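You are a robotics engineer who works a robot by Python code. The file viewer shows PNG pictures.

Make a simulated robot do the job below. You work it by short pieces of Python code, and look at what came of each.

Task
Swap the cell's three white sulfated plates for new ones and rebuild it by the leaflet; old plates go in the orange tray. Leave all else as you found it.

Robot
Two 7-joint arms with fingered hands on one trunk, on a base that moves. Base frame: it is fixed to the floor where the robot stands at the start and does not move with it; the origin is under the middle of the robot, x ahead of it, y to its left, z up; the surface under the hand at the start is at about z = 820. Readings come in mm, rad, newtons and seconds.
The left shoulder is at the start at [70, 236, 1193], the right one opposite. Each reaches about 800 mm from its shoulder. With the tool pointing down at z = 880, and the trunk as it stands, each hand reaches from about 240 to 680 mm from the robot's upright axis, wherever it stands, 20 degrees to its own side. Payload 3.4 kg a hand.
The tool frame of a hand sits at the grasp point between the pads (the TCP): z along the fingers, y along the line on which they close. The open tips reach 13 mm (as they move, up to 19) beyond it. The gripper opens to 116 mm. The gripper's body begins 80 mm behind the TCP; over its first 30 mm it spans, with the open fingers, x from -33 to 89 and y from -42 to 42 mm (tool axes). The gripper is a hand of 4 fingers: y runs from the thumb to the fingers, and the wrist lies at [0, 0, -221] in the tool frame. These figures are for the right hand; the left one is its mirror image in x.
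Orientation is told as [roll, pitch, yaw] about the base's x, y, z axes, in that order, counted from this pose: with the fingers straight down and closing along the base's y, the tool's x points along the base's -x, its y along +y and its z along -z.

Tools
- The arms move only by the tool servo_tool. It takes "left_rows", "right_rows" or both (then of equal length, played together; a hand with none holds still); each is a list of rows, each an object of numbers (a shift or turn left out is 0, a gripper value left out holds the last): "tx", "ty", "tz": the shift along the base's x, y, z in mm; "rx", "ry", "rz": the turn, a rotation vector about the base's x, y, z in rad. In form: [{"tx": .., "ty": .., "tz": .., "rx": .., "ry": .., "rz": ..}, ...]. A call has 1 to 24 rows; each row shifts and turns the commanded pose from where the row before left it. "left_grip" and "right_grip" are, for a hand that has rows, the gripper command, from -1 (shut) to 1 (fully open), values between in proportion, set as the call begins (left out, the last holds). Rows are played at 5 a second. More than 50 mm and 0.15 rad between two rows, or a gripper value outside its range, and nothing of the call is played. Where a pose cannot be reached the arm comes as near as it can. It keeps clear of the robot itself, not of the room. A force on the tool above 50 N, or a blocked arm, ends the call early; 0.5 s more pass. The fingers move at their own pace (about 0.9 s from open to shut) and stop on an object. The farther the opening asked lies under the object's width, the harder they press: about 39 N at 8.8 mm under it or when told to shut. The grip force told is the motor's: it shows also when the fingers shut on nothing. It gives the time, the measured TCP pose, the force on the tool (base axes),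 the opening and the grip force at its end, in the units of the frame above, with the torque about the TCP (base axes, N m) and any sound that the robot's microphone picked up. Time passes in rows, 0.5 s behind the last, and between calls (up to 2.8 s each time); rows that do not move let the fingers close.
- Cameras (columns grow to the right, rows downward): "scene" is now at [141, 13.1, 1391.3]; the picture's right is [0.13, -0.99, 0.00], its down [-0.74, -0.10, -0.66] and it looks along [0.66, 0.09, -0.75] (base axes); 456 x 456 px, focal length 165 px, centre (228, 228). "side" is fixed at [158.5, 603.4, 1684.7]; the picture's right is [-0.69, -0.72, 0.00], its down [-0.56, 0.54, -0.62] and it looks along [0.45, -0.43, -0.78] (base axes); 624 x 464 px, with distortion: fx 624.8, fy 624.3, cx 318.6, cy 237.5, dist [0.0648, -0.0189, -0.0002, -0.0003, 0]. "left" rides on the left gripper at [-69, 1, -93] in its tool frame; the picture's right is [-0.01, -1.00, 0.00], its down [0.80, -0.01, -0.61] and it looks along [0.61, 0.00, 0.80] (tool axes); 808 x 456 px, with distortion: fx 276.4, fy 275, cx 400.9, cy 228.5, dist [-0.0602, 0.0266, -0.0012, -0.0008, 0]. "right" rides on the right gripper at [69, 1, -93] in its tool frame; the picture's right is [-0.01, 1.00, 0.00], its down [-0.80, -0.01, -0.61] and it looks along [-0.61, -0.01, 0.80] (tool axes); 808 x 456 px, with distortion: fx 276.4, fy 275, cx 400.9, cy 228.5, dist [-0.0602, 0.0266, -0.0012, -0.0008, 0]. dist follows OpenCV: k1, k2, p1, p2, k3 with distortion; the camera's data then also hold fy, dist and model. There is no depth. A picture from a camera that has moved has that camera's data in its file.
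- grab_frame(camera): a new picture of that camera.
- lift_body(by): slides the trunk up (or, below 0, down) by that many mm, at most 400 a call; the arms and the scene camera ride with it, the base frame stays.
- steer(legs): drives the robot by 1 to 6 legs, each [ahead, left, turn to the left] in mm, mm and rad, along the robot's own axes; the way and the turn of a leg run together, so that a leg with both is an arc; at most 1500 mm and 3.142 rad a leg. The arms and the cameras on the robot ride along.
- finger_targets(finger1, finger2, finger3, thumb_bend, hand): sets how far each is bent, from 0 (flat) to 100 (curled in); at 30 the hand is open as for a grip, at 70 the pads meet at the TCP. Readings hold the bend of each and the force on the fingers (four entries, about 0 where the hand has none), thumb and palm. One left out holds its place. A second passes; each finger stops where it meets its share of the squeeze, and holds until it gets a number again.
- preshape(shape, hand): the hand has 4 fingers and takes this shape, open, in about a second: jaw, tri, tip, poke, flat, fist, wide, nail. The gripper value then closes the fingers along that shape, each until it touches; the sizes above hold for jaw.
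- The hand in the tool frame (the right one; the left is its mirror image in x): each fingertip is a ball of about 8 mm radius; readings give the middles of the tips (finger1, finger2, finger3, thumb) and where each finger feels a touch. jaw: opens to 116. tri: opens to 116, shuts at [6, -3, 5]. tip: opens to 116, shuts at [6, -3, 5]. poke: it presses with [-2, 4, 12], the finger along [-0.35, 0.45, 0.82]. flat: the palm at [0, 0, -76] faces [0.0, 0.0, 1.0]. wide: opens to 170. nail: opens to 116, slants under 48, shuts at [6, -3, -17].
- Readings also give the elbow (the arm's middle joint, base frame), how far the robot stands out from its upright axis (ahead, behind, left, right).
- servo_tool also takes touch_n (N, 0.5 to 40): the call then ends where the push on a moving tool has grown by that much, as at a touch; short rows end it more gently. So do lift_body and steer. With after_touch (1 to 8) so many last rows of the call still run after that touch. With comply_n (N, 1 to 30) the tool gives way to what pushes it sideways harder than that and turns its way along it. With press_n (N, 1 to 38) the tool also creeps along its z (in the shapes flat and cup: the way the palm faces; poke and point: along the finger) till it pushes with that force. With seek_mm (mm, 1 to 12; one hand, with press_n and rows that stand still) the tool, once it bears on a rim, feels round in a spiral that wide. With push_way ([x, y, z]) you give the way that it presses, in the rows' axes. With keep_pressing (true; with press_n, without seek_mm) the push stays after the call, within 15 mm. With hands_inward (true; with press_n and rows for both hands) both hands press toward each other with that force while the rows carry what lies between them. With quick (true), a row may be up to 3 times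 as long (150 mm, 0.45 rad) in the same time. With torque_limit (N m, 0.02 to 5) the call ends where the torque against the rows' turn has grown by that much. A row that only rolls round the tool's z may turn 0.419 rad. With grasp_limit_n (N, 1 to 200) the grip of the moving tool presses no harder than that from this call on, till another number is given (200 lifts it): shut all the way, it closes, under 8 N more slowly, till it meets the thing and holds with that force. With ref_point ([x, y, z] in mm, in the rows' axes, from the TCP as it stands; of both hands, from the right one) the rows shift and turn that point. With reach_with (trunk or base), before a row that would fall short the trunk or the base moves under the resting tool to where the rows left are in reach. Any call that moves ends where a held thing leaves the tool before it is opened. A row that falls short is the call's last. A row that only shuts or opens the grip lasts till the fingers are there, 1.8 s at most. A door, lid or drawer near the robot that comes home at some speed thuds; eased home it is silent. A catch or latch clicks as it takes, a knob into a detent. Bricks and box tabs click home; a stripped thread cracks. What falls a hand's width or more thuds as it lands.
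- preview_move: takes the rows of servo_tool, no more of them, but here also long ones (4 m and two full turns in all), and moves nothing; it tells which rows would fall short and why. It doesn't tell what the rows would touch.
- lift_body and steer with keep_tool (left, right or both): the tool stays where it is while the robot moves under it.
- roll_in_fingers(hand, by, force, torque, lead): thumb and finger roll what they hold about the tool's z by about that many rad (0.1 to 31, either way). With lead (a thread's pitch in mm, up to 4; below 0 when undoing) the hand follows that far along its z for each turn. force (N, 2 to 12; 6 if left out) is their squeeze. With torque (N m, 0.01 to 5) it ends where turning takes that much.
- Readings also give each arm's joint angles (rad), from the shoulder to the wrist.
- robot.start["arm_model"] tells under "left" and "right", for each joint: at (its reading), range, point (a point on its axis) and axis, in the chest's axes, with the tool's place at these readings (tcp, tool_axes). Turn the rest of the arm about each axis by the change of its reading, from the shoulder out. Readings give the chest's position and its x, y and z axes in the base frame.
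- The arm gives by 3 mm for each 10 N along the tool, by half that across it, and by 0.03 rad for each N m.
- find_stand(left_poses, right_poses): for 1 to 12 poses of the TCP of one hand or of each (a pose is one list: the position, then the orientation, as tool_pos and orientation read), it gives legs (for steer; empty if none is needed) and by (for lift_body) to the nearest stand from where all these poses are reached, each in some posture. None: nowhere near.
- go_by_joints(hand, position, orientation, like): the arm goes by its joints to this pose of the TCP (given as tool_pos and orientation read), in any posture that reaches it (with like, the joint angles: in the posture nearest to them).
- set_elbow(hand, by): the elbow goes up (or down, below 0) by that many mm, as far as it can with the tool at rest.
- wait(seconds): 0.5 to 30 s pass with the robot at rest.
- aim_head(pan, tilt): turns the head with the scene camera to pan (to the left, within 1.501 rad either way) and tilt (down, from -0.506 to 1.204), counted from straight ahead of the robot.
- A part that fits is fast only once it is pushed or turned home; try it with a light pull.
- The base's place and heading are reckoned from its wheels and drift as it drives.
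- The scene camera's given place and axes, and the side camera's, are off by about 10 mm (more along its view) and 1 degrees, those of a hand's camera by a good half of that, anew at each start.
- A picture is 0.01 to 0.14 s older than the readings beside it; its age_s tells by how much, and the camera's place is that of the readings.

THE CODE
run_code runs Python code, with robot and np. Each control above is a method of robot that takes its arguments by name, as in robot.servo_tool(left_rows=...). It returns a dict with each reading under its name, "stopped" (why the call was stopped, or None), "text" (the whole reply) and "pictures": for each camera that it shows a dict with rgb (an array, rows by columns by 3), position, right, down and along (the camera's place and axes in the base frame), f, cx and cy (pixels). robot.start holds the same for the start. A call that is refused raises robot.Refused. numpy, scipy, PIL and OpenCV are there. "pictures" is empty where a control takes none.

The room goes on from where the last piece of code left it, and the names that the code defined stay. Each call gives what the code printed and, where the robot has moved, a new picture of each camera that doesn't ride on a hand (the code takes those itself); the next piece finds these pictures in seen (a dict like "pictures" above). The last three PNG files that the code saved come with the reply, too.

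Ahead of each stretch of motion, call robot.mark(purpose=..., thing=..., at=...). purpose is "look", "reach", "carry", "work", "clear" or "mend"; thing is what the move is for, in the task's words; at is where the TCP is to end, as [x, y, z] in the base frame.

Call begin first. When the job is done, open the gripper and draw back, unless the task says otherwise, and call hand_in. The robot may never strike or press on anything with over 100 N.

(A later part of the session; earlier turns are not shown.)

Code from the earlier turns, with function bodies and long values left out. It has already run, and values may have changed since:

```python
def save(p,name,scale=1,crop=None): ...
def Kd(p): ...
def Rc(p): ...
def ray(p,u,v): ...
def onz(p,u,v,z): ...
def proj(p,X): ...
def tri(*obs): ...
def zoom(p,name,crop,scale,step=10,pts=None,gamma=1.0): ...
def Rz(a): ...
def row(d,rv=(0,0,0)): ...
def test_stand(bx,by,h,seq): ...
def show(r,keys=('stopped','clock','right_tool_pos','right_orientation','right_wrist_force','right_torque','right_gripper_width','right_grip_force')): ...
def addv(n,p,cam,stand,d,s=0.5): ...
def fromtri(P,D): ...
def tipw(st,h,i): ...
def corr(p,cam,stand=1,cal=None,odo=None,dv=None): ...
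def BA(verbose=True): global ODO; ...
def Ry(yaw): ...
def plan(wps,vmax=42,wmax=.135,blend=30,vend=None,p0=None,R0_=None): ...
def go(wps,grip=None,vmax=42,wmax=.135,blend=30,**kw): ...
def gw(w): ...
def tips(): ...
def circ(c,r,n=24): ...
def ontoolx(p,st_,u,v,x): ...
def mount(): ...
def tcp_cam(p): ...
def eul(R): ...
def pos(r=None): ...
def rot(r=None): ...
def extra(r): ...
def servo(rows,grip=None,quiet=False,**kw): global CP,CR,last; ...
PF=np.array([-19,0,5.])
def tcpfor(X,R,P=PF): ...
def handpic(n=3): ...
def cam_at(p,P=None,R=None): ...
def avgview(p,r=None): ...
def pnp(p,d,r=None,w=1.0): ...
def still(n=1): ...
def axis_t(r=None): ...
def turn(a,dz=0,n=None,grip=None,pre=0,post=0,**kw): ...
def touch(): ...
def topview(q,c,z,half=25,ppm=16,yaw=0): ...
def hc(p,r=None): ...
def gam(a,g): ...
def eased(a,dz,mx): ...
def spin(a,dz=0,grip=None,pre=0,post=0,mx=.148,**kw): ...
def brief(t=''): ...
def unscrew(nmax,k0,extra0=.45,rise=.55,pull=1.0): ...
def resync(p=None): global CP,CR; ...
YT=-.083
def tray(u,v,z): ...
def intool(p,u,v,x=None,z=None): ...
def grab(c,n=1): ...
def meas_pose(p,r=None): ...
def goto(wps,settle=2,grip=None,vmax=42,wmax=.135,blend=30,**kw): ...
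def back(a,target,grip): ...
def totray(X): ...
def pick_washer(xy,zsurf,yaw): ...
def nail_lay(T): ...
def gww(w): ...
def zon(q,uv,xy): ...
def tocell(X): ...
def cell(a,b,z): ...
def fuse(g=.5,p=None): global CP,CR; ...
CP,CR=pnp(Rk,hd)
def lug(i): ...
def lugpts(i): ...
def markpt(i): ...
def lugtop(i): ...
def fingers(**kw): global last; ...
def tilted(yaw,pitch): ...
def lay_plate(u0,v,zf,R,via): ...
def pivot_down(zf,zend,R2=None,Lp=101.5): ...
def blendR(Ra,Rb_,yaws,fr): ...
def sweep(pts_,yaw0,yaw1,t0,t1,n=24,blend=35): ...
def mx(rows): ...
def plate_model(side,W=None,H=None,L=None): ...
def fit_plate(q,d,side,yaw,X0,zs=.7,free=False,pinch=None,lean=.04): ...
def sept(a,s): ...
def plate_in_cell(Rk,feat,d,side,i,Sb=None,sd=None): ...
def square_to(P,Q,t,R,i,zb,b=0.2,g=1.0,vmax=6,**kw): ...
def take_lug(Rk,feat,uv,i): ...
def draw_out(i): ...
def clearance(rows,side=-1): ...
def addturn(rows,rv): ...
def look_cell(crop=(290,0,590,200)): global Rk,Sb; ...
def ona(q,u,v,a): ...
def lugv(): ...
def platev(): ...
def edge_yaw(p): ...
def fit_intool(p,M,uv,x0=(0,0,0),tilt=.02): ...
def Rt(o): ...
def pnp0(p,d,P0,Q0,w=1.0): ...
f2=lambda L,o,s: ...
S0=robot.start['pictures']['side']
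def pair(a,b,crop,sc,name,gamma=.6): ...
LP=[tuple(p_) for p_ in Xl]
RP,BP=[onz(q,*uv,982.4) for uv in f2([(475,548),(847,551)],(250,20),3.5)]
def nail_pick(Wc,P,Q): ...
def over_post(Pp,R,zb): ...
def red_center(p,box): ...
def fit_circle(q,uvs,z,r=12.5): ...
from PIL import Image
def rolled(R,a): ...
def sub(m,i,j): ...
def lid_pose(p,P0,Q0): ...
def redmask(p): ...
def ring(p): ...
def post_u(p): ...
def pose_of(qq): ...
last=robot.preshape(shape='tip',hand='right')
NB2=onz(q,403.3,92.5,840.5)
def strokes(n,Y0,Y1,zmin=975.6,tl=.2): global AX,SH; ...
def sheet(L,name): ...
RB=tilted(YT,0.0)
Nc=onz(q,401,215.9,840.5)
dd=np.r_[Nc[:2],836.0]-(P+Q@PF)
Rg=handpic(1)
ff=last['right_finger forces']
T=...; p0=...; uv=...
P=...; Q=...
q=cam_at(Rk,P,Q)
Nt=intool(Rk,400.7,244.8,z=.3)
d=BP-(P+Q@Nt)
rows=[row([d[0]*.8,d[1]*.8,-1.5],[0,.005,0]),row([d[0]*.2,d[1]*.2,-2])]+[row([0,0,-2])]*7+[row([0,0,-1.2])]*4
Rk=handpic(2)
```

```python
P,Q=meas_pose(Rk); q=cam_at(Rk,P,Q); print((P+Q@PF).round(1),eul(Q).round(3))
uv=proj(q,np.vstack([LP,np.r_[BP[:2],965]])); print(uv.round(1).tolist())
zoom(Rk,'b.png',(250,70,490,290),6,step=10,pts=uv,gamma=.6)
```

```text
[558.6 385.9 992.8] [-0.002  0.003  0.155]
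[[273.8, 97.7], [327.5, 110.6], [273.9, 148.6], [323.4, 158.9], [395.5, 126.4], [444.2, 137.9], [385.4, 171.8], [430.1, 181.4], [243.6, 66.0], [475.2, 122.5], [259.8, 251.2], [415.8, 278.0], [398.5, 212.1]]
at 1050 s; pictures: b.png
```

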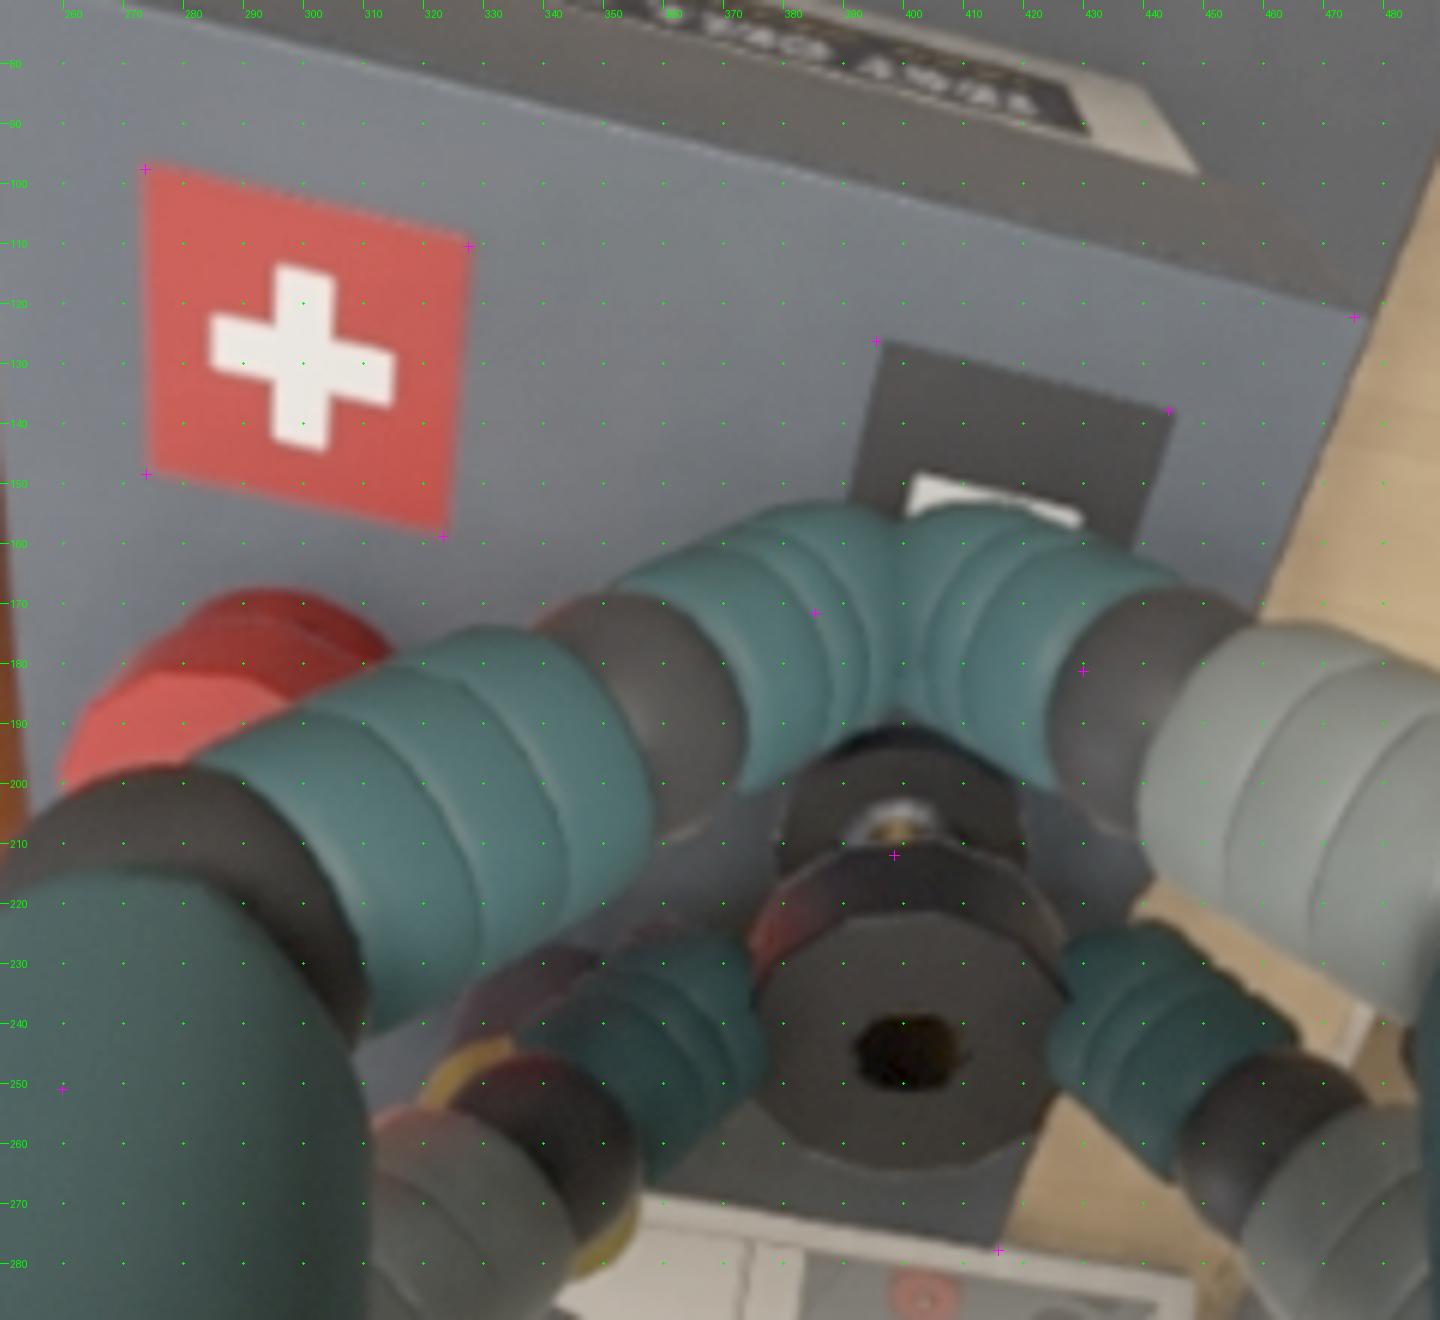

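```python
P,Q=pnp(Rk,{tuple(LP[0]):(273.2,96),tuple(LP[1]):(328,108.8),tuple(LP[2]):(274,147.5),tuple(LP[3]):(324,158.3),tuple(LP[4]):(396.3,125.7),tuple(LP[5]):(445.5,137.8),tuple(LP[9]):(477.5,122.5),tuple(LP[11]):(416,277.5)})
Nt=intool(Rk,400.7,244.8,z=.3); d=BP-(P+Q@Nt); print(d.round(2))
servo([row([d[0]*.5,d[1]*.5,.5]),row([d[0]*.5,d[1]*.5,0])]+[row([0,0,-1.2])]*2+[row([0,0,-2])]*5+[row([0,0,-1.2])]*4,touch_n=3,quiet=True); brief('down'); print((pos(last)+rot(last)@PF).round(1))
Rk=handpic(2); zoom(Rk,'a.png',(340,185,460,285),8,step=10,gamma=.55)
```

```text
pnp shift [ 0.6936 -0.3317 -0.8258 -0.0003 -0.0011  0.0021] res 0.7
[  1.74  -0.64 -14.26]
["stopped in row 13 (right hand): the force on the tool changed by as much as was asked; the commanded pose now lies on the row's line, as far along as the tool got"]
down stopped in row 13 (right hand): the force on the tool changed by as much as was asked; the commanded pose now lies on the row's line, as far along as the tool got t 1055.5 p [543.5, 382.6, 985.3] yaw 0.154 F [0.0, 0.0, 1.7] T -0.01 ff [0.1, 14.8, 15.4, 0.0] w 8.4 cz 985.3
[562.3 385.5 980.3]
at 1056 s; pictures: scene, side, a.png
```

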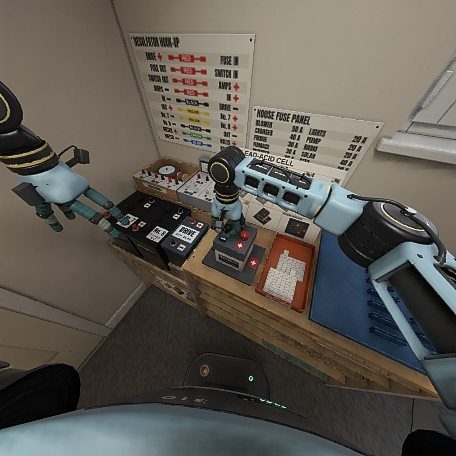

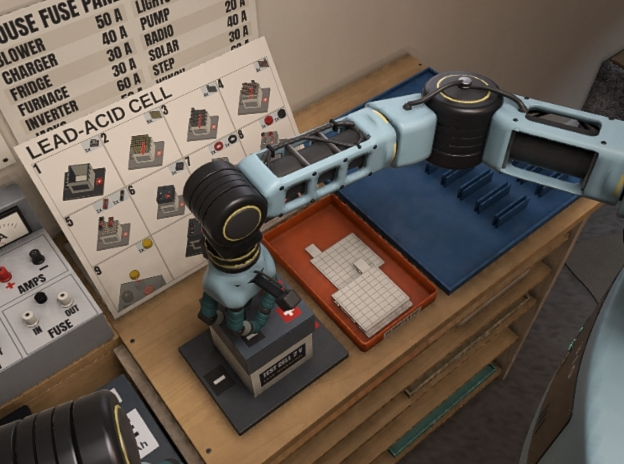

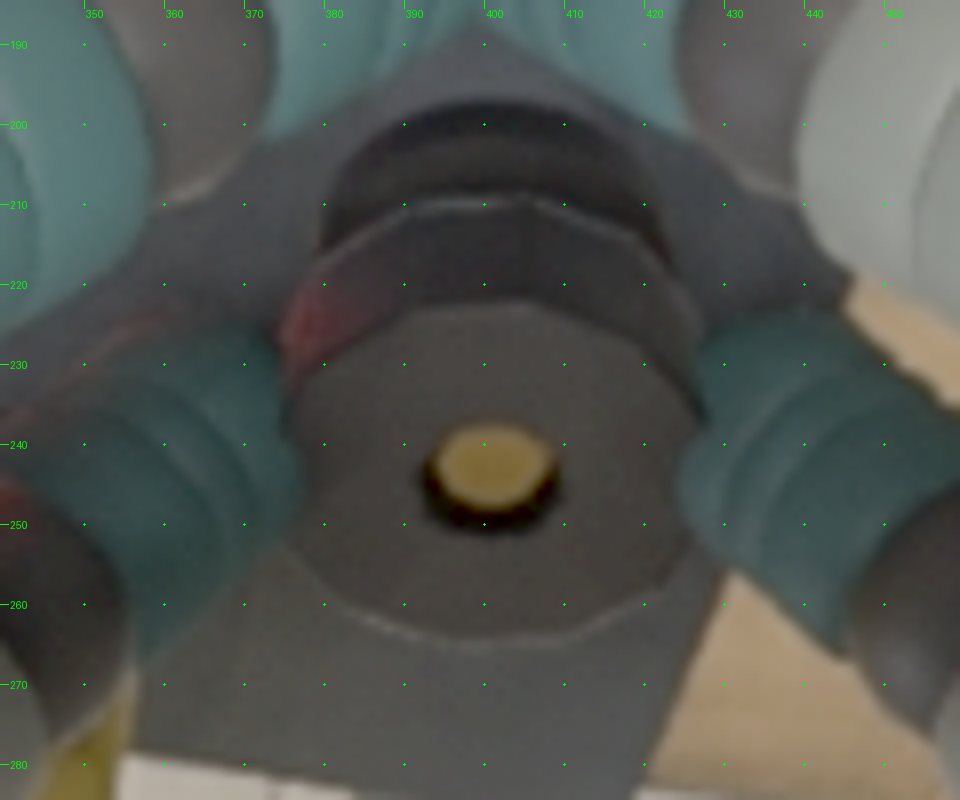

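```python
robot.mark(purpose='work',thing='black nut',at=tcpfor(np.r_[BP[:2],975],tilted(-1.8,0),PF).round().tolist())
SH=[]
spin(-1.8-eul(CR)[2],dz=-0.6,torque_limit=.25); brief('stroke1'); SH.append(handpic(1)); print((pos(last)+rot(last)@PF).round(1))
AX=np.array([561.6,385.3,979.2])
if not last['stopped']: r=strokes(4,0.17,-1.8,zmin=974.5); print(r)
sheet(SH,'a.png')
```

```text
stroke1 None t 1059.4 p [565.9, 403.9, 983.5] yaw -1.795 F [0.2, -0.4, -0.8] T 0.025 ff [0.0, 14.3, 14.6, 0.1] w 8.4 cz 984.7
[561.7 385.4 978.5]
s None t 1072.5 p [565.4, 404.4, 983.7] yaw -1.789 F [1.8, 1.4, 0.0] T -0.017 ff [0.0, 14.5, 12.5, 0.0] w 7.8 cz 983.6
s None t 1082.4 p [565.1, 406.1, 983.6] yaw -1.795 F [-1.0, 0.4, -2.6] T 0.02 ff [0.0, 14.0, 15.0, 0.0] w 4.0 cz 983.1
s None t 1095.7 p [566.1, 405.8, 984.6] yaw -1.793 F [0.4, 0.2, -0.8] T 0.043 ff [0.1, 12.9, 12.2, 0.1] w 5.1 cz 982.7
s None t 1105.2 p [565.5, 403.4, 984.6] yaw -1.796 F [-1.4, 0.3, -2.4] T 0.027 ff [0.0, 13.9, 15.8, 0.0] w 6.8 cz 982.2
True
at 1105 s; pictures: scene, side, a.png
```

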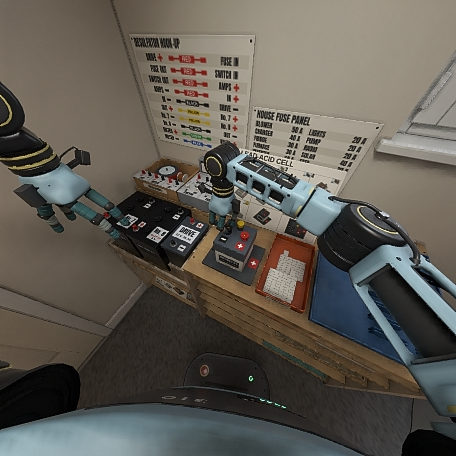

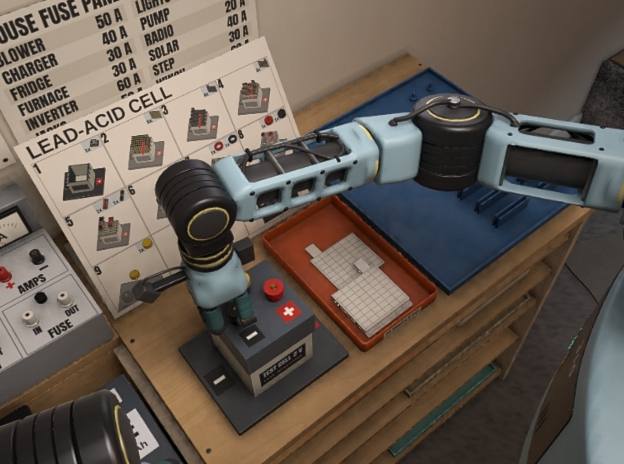

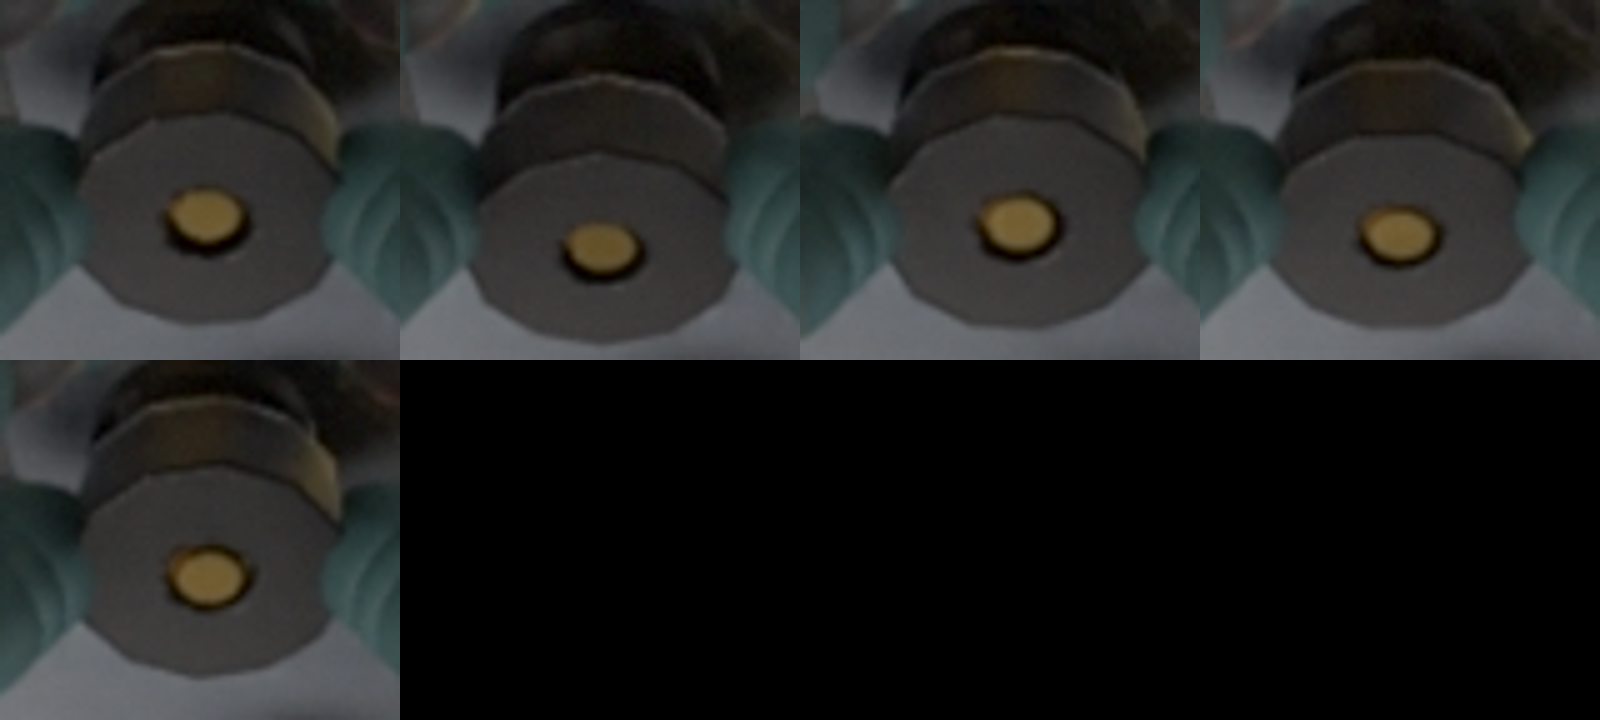

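```python
AX[2]-=1.0; SH=[]; r=strokes(6,0.17,-1.8,zmin=974.3); print(r); sheet(SH,'a.png')
```

```text
s None t 1120.4 p [566.3, 404.3, 982.6] yaw -1.792 F [0.1, 2.4, -0.4] T 0.019 ff [0.1, 12.6, 12.6, 0.0] w 5.7 cz 980.8
s None t 1133.5 p [565.5, 404.9, 983.0] yaw -1.796 F [-0.2, 0.2, -3.0] T 0.065 ff [0.0, 13.4, 13.3, 0.1] w 6.7 cz 980.3
s None t 1146.7 p [565.1, 403.8, 984.2] yaw -1.791 F [0.7, 0.5, -2.1] T 0.019 ff [0.1, 12.7, 12.9, 0.0] w 5.6 cz 979.9
s None t 1156.2 p [564.3, 404.2, 982.8] yaw -1.8 F [-2.9, 0.4, -2.4] T -0.005 ff [0.0, 12.9, 16.7, 0.1] w 3.9 cz 979.4
s None t 1169.6 p [565.2, 403.4, 983.0] yaw -1.796 F [-1.9, 0.2, -1.0] T -0.014 ff [0.0, 12.1, 15.4, 0.0] w 5.2 cz 979.0
s None t 1182.6 p [565.0, 402.9, 984.4] yaw -1.796 F [-0.9, -0.2, -3.0] T 0.056 ff [0.0, 13.3, 14.4, 0.1] w 8.0 cz 978.9
True
at 1183 s; pictures: scene, side, a.png
```

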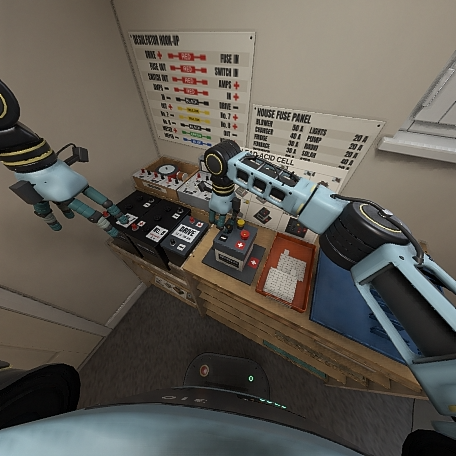

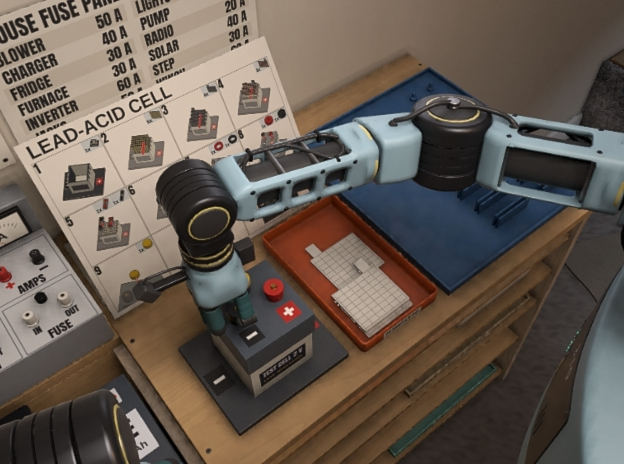

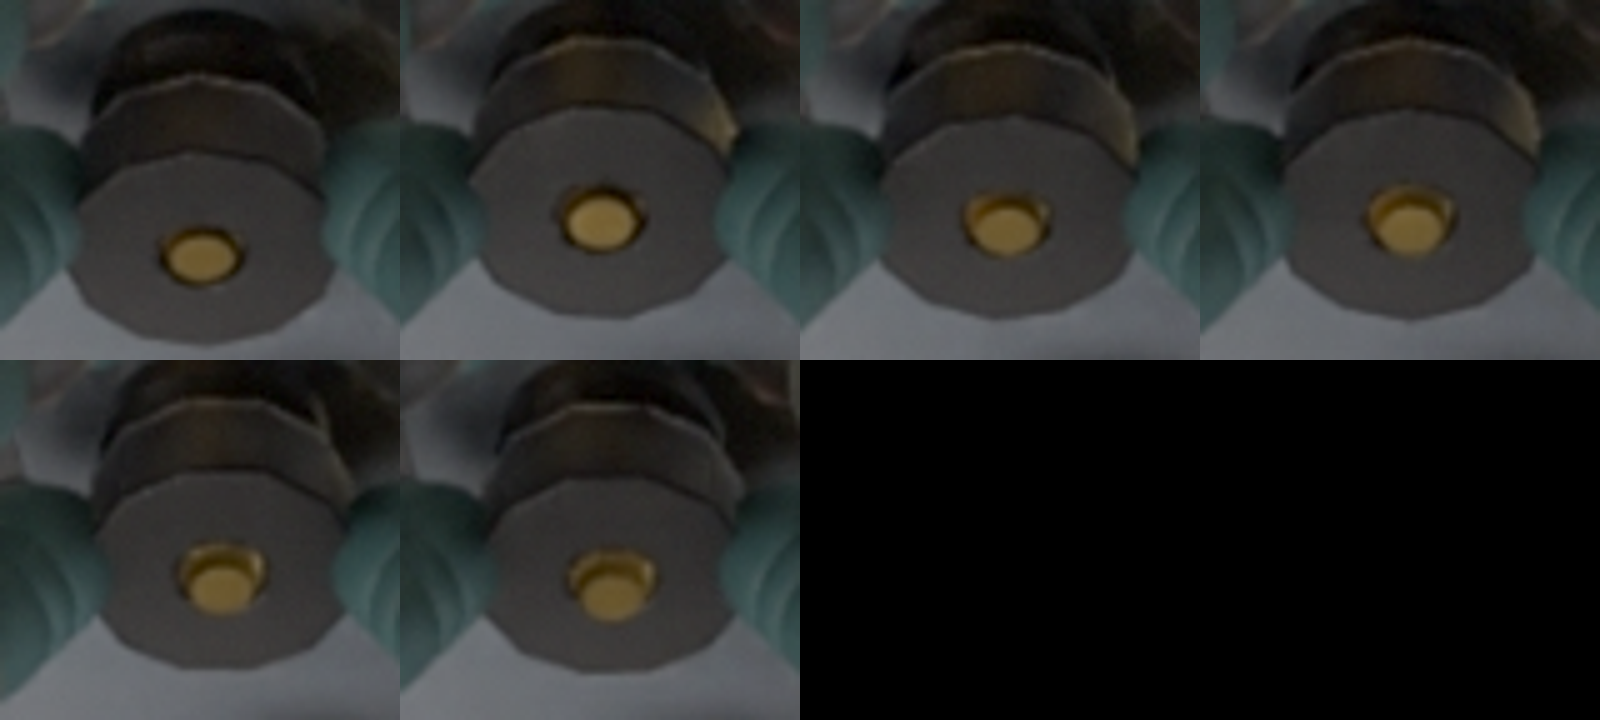

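```python
fuse(.9,SH[-1]); print((CP+CR@PF).round(1))
AX=np.array([561.4,385.2,975.0]); SH=[]; r=strokes(2,0.17,-1.8,zmin=974.3,tl=.14); print(r); sheet(SH,'a.png'); touch(); print(last['right_torque'],(pos(last)+rot(last)@PF).round(1))
```

```text
[561.6 384.4 978.2]
s None t 1194.8 p [565.5, 404.6, 980.5] yaw -1.801 F [0.4, -0.2, -1.2] T 0.022 ff [0.0, 13.1, 13.2, 0.0] w 4.2 cz 979.4
['stopped in row 17 (right hand): the torque grew by the amount asked; the commanded pose is now the measured one']
s stopped in row 17 (right hand): the torque grew by the amount asked; the commanded pose is now the measured one t 1204.3 p [562.7, 405.4, 981.2] yaw -1.596 F [0.1, 0.0, 0.3] T 0.098 ff [0.0, 14.1, 14.3, 0.0] w 3.6 cz 981.2
False
['right_touch: [-, [-20.3, 13.2, 4.4], [-17.0, -14.1, 4.1], -]']
[-0.03, -0.02, 0.1] [562.2 386.4 976.2]
at 1204 s; pictures: scene, side, a.png
```

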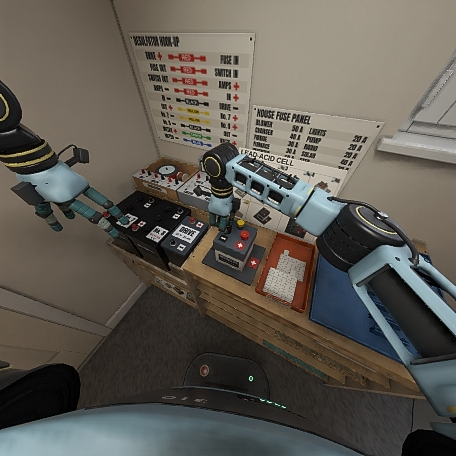

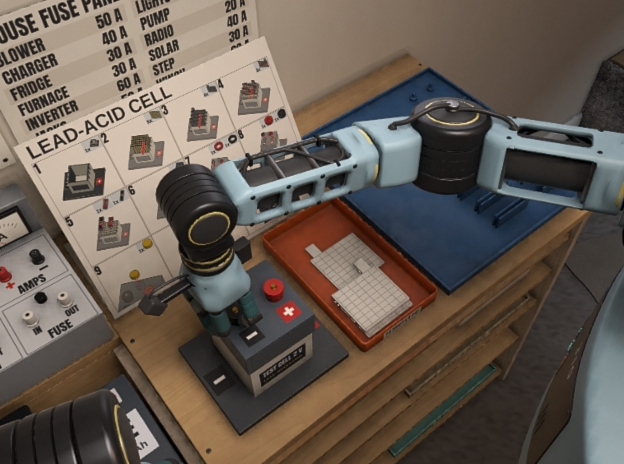

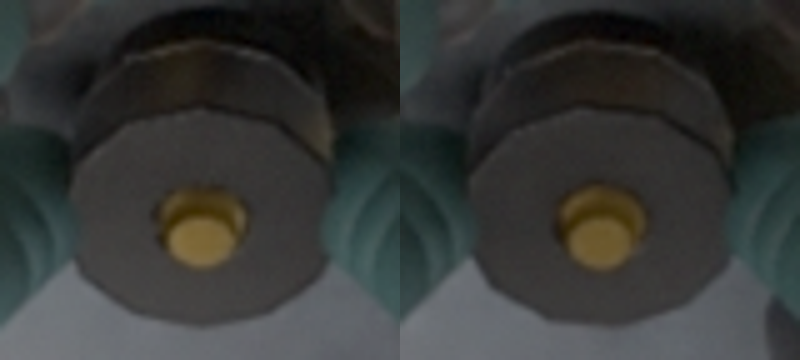

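```python
AX=np.array([561.4,385.2,974.6])
back(-0.72-eul(CR)[2],AX,gw(35)); brief('back')
servo(still(4),grip=gw(2),grasp_limit_n=200,quiet=True); brief('shut'); Rg=handpic(1); print(last['right_torque'])
y0=last['right_orientation'][2]
servo([row([0,0,-.01],[0,0,-.04])]*22,ref_point=(CR@PF).tolist(),torque_limit=.37,quiet=True); brief('tight'); print(last['right_torque'],last['right_orientation'][2]-y0); touch()
Rk=handpic(1); sheet([Rg,Rk],'a.png')
```

```text
back None t 1207.2 p [547.0, 397.8, 978.8] yaw -0.72 F [-0.1, -0.5, 1.0] T 0.008 ff [0.1, 0.1, 0.0, 0.1] w 35.8 cz 979.6
shut None t 1210.2 p [547.4, 398.0, 978.8] yaw -0.719 F [0.1, 0.5, -1.7] T 0.122 ff [0.0, 34.6, 34.9, 0.0] w 4.7 cz 979.6
[0.04, 0.03, 0.13]
['stopped in row 8 (right hand): the torque grew by the amount asked; the commanded pose is now the measured one']
tight stopped in row 8 (right hand): the torque grew by the amount asked; the commanded pose is now the measured one t 1212.2 p [552.2, 402.8, 978.9] yaw -0.967 F [-0.4, -2.4, 1.7] T 0.412 ff [0.1, 38.7, 40.9, 0.0] w 4.8 cz 978.9
[-0.04, -0.01, 0.38] -0.248
['right_touch: [-, [-19.4, 13.1, 4.4], [-17.2, -14.2, 4.2], -]']
at 1212 s; pictures: scene, side, a.png
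```

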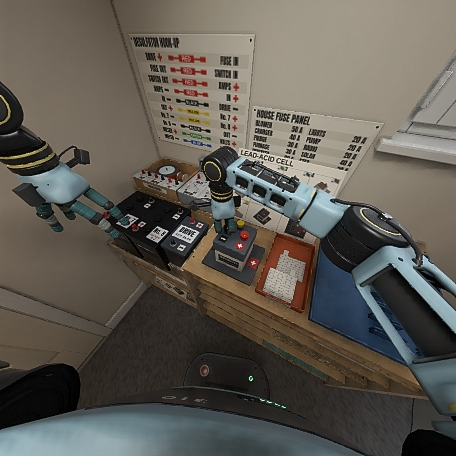

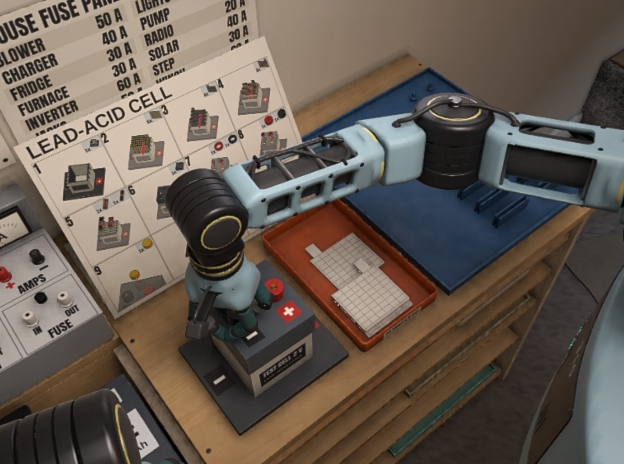

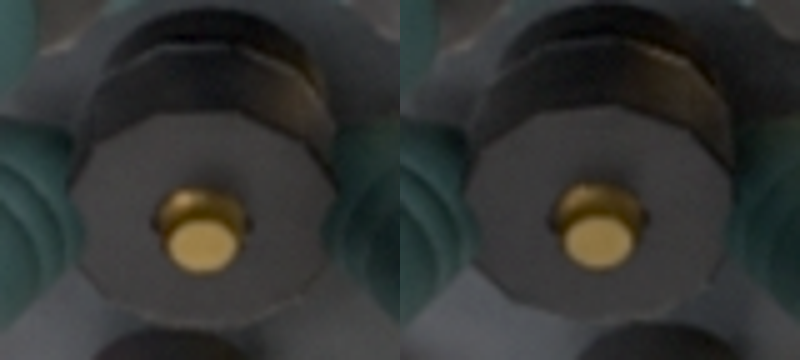

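```python
T=np.array([440.,200.,1090.])
robot.mark(purpose='clear',thing='black nut',at=T.tolist())
servo(still(3)+plan([(pos()+[0,0,50],None)],vmax=20),grip=gw(40),quiet=True); brief('up')
goto([(pos()+[-25,-25,35],None),(T,tilted(0.25,0))],settle=1,grip=1,vmax=38,blend=25,quiet=True); brief('back')
Sb=grab('side',4); Rk=handpic(3)
A=Image.fromarray(S0['rgb']).resize((936,696),Image.BICUBIC); B=Image.fromarray(Sb['rgb']).resize((936,696),Image.BICUBIC)
M=Image.new('RGB',(1872,696)); M.paste(A,(0,0)); M.paste(B,(936,0)); M.save('a.png')
M=Image.new('RGB',(1700,950))
for i,s in enumerate((S0,Sb)): M.paste(Image.fromarray(s['rgb']).crop((175,250,345,440)).resize((850,950),Image.BICUBIC),(850*i,0))
M.save('b.png'); zoom(Rk,'c.png',(0,0,808,456),2,step=0,gamma=.8)
```

```text
up None t 1214.8 p [551.8, 401.9, 1029.6] yaw -0.978 F [-0.1, 0.4, -0.6] T -0.003 ff [0.0, 0.0, 0.1, 0.0] w 41.4 cz 1028.9
back None t 1217.7 p [438.7, 197.3, 1089.0] yaw 0.235 F [0.9, -0.8, 0.4] T -0.001 ff [0.0, 0.0, 0.1, 0.0] w 115.6 cz 1090.0
at 1218 s; pictures: scene, side, a.png, b.png, c.png
```

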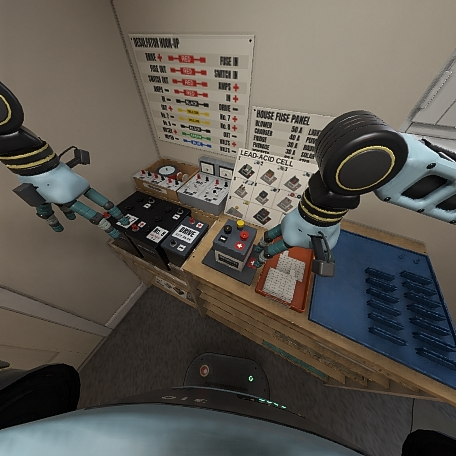

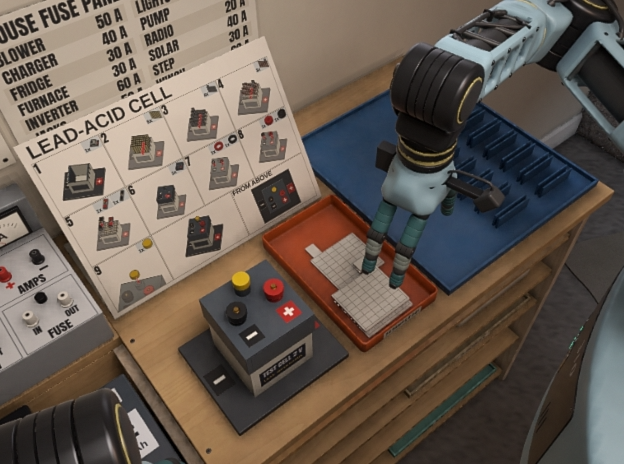

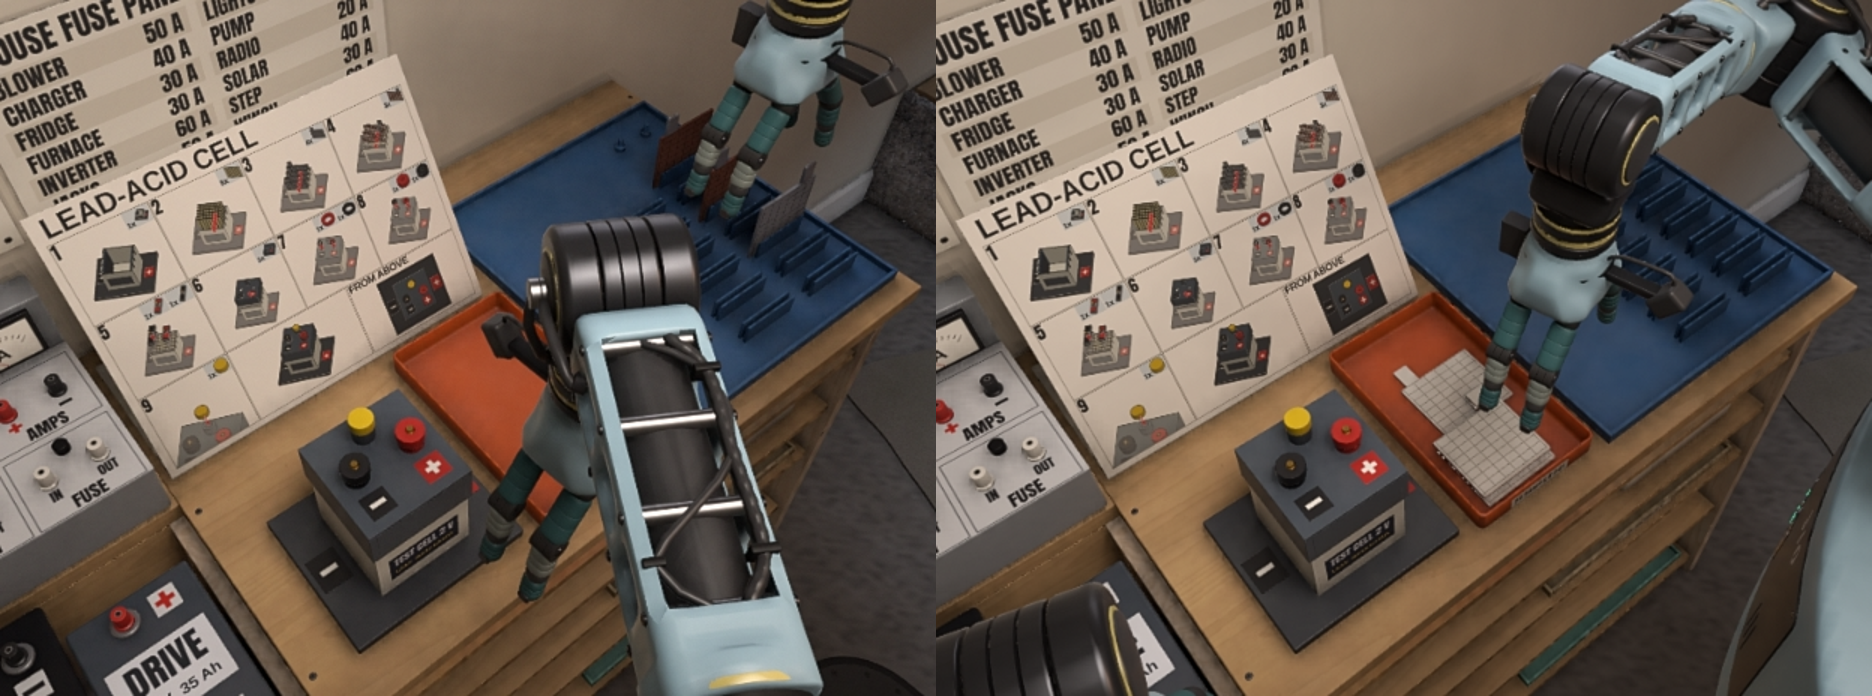

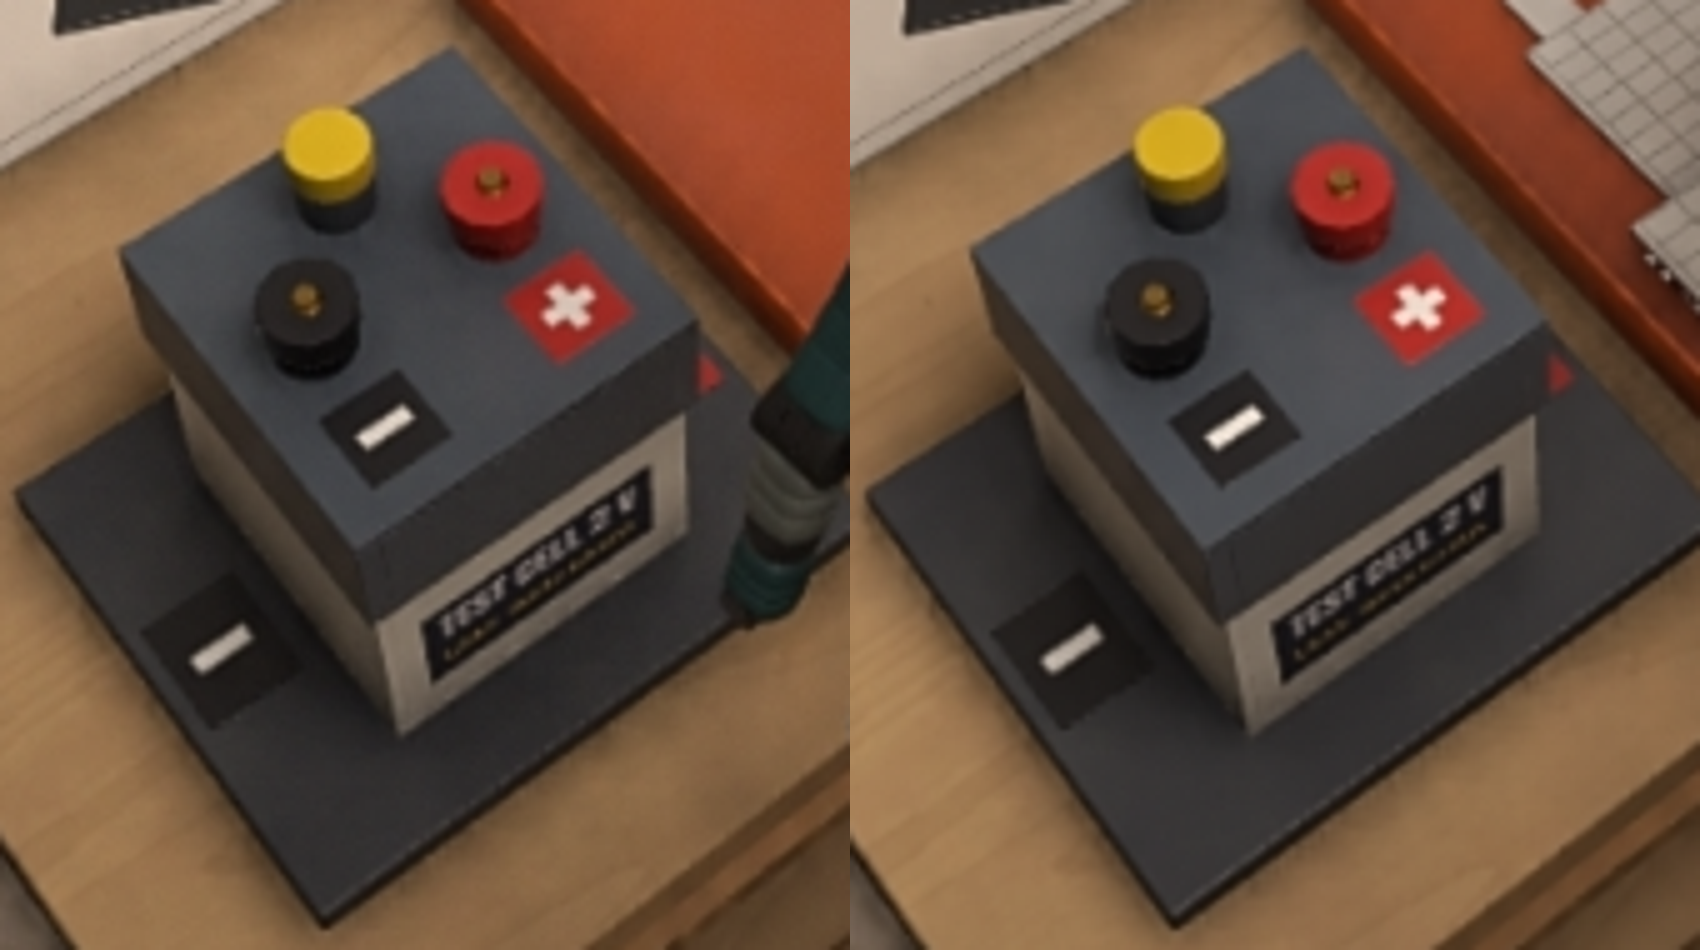

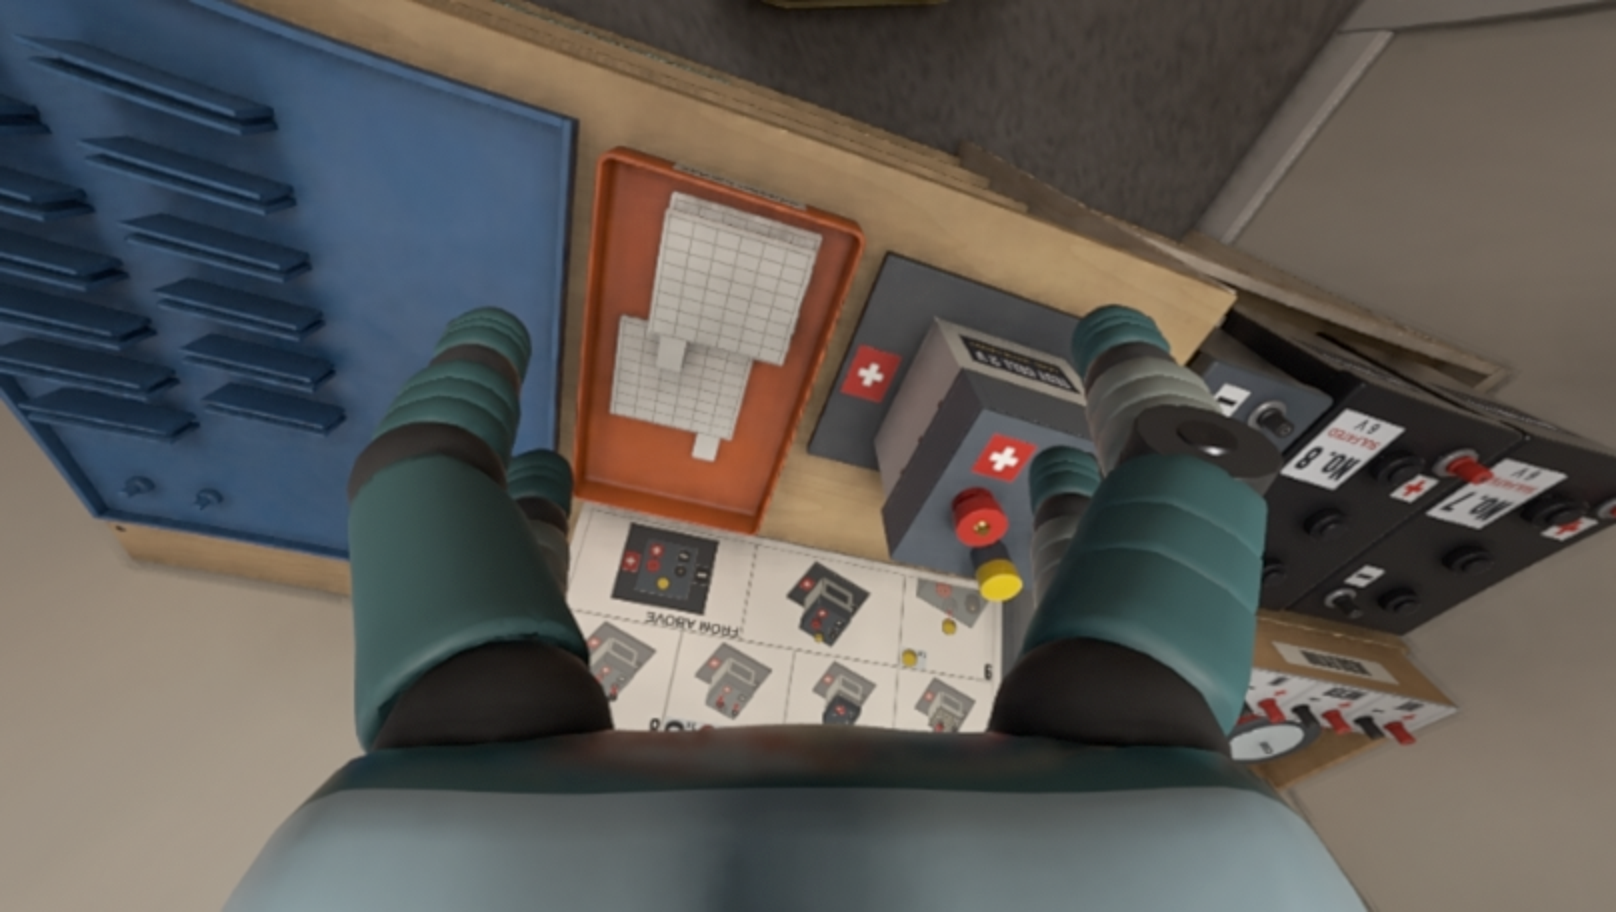

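Request:
hand_in()

```text
Handed in.
```

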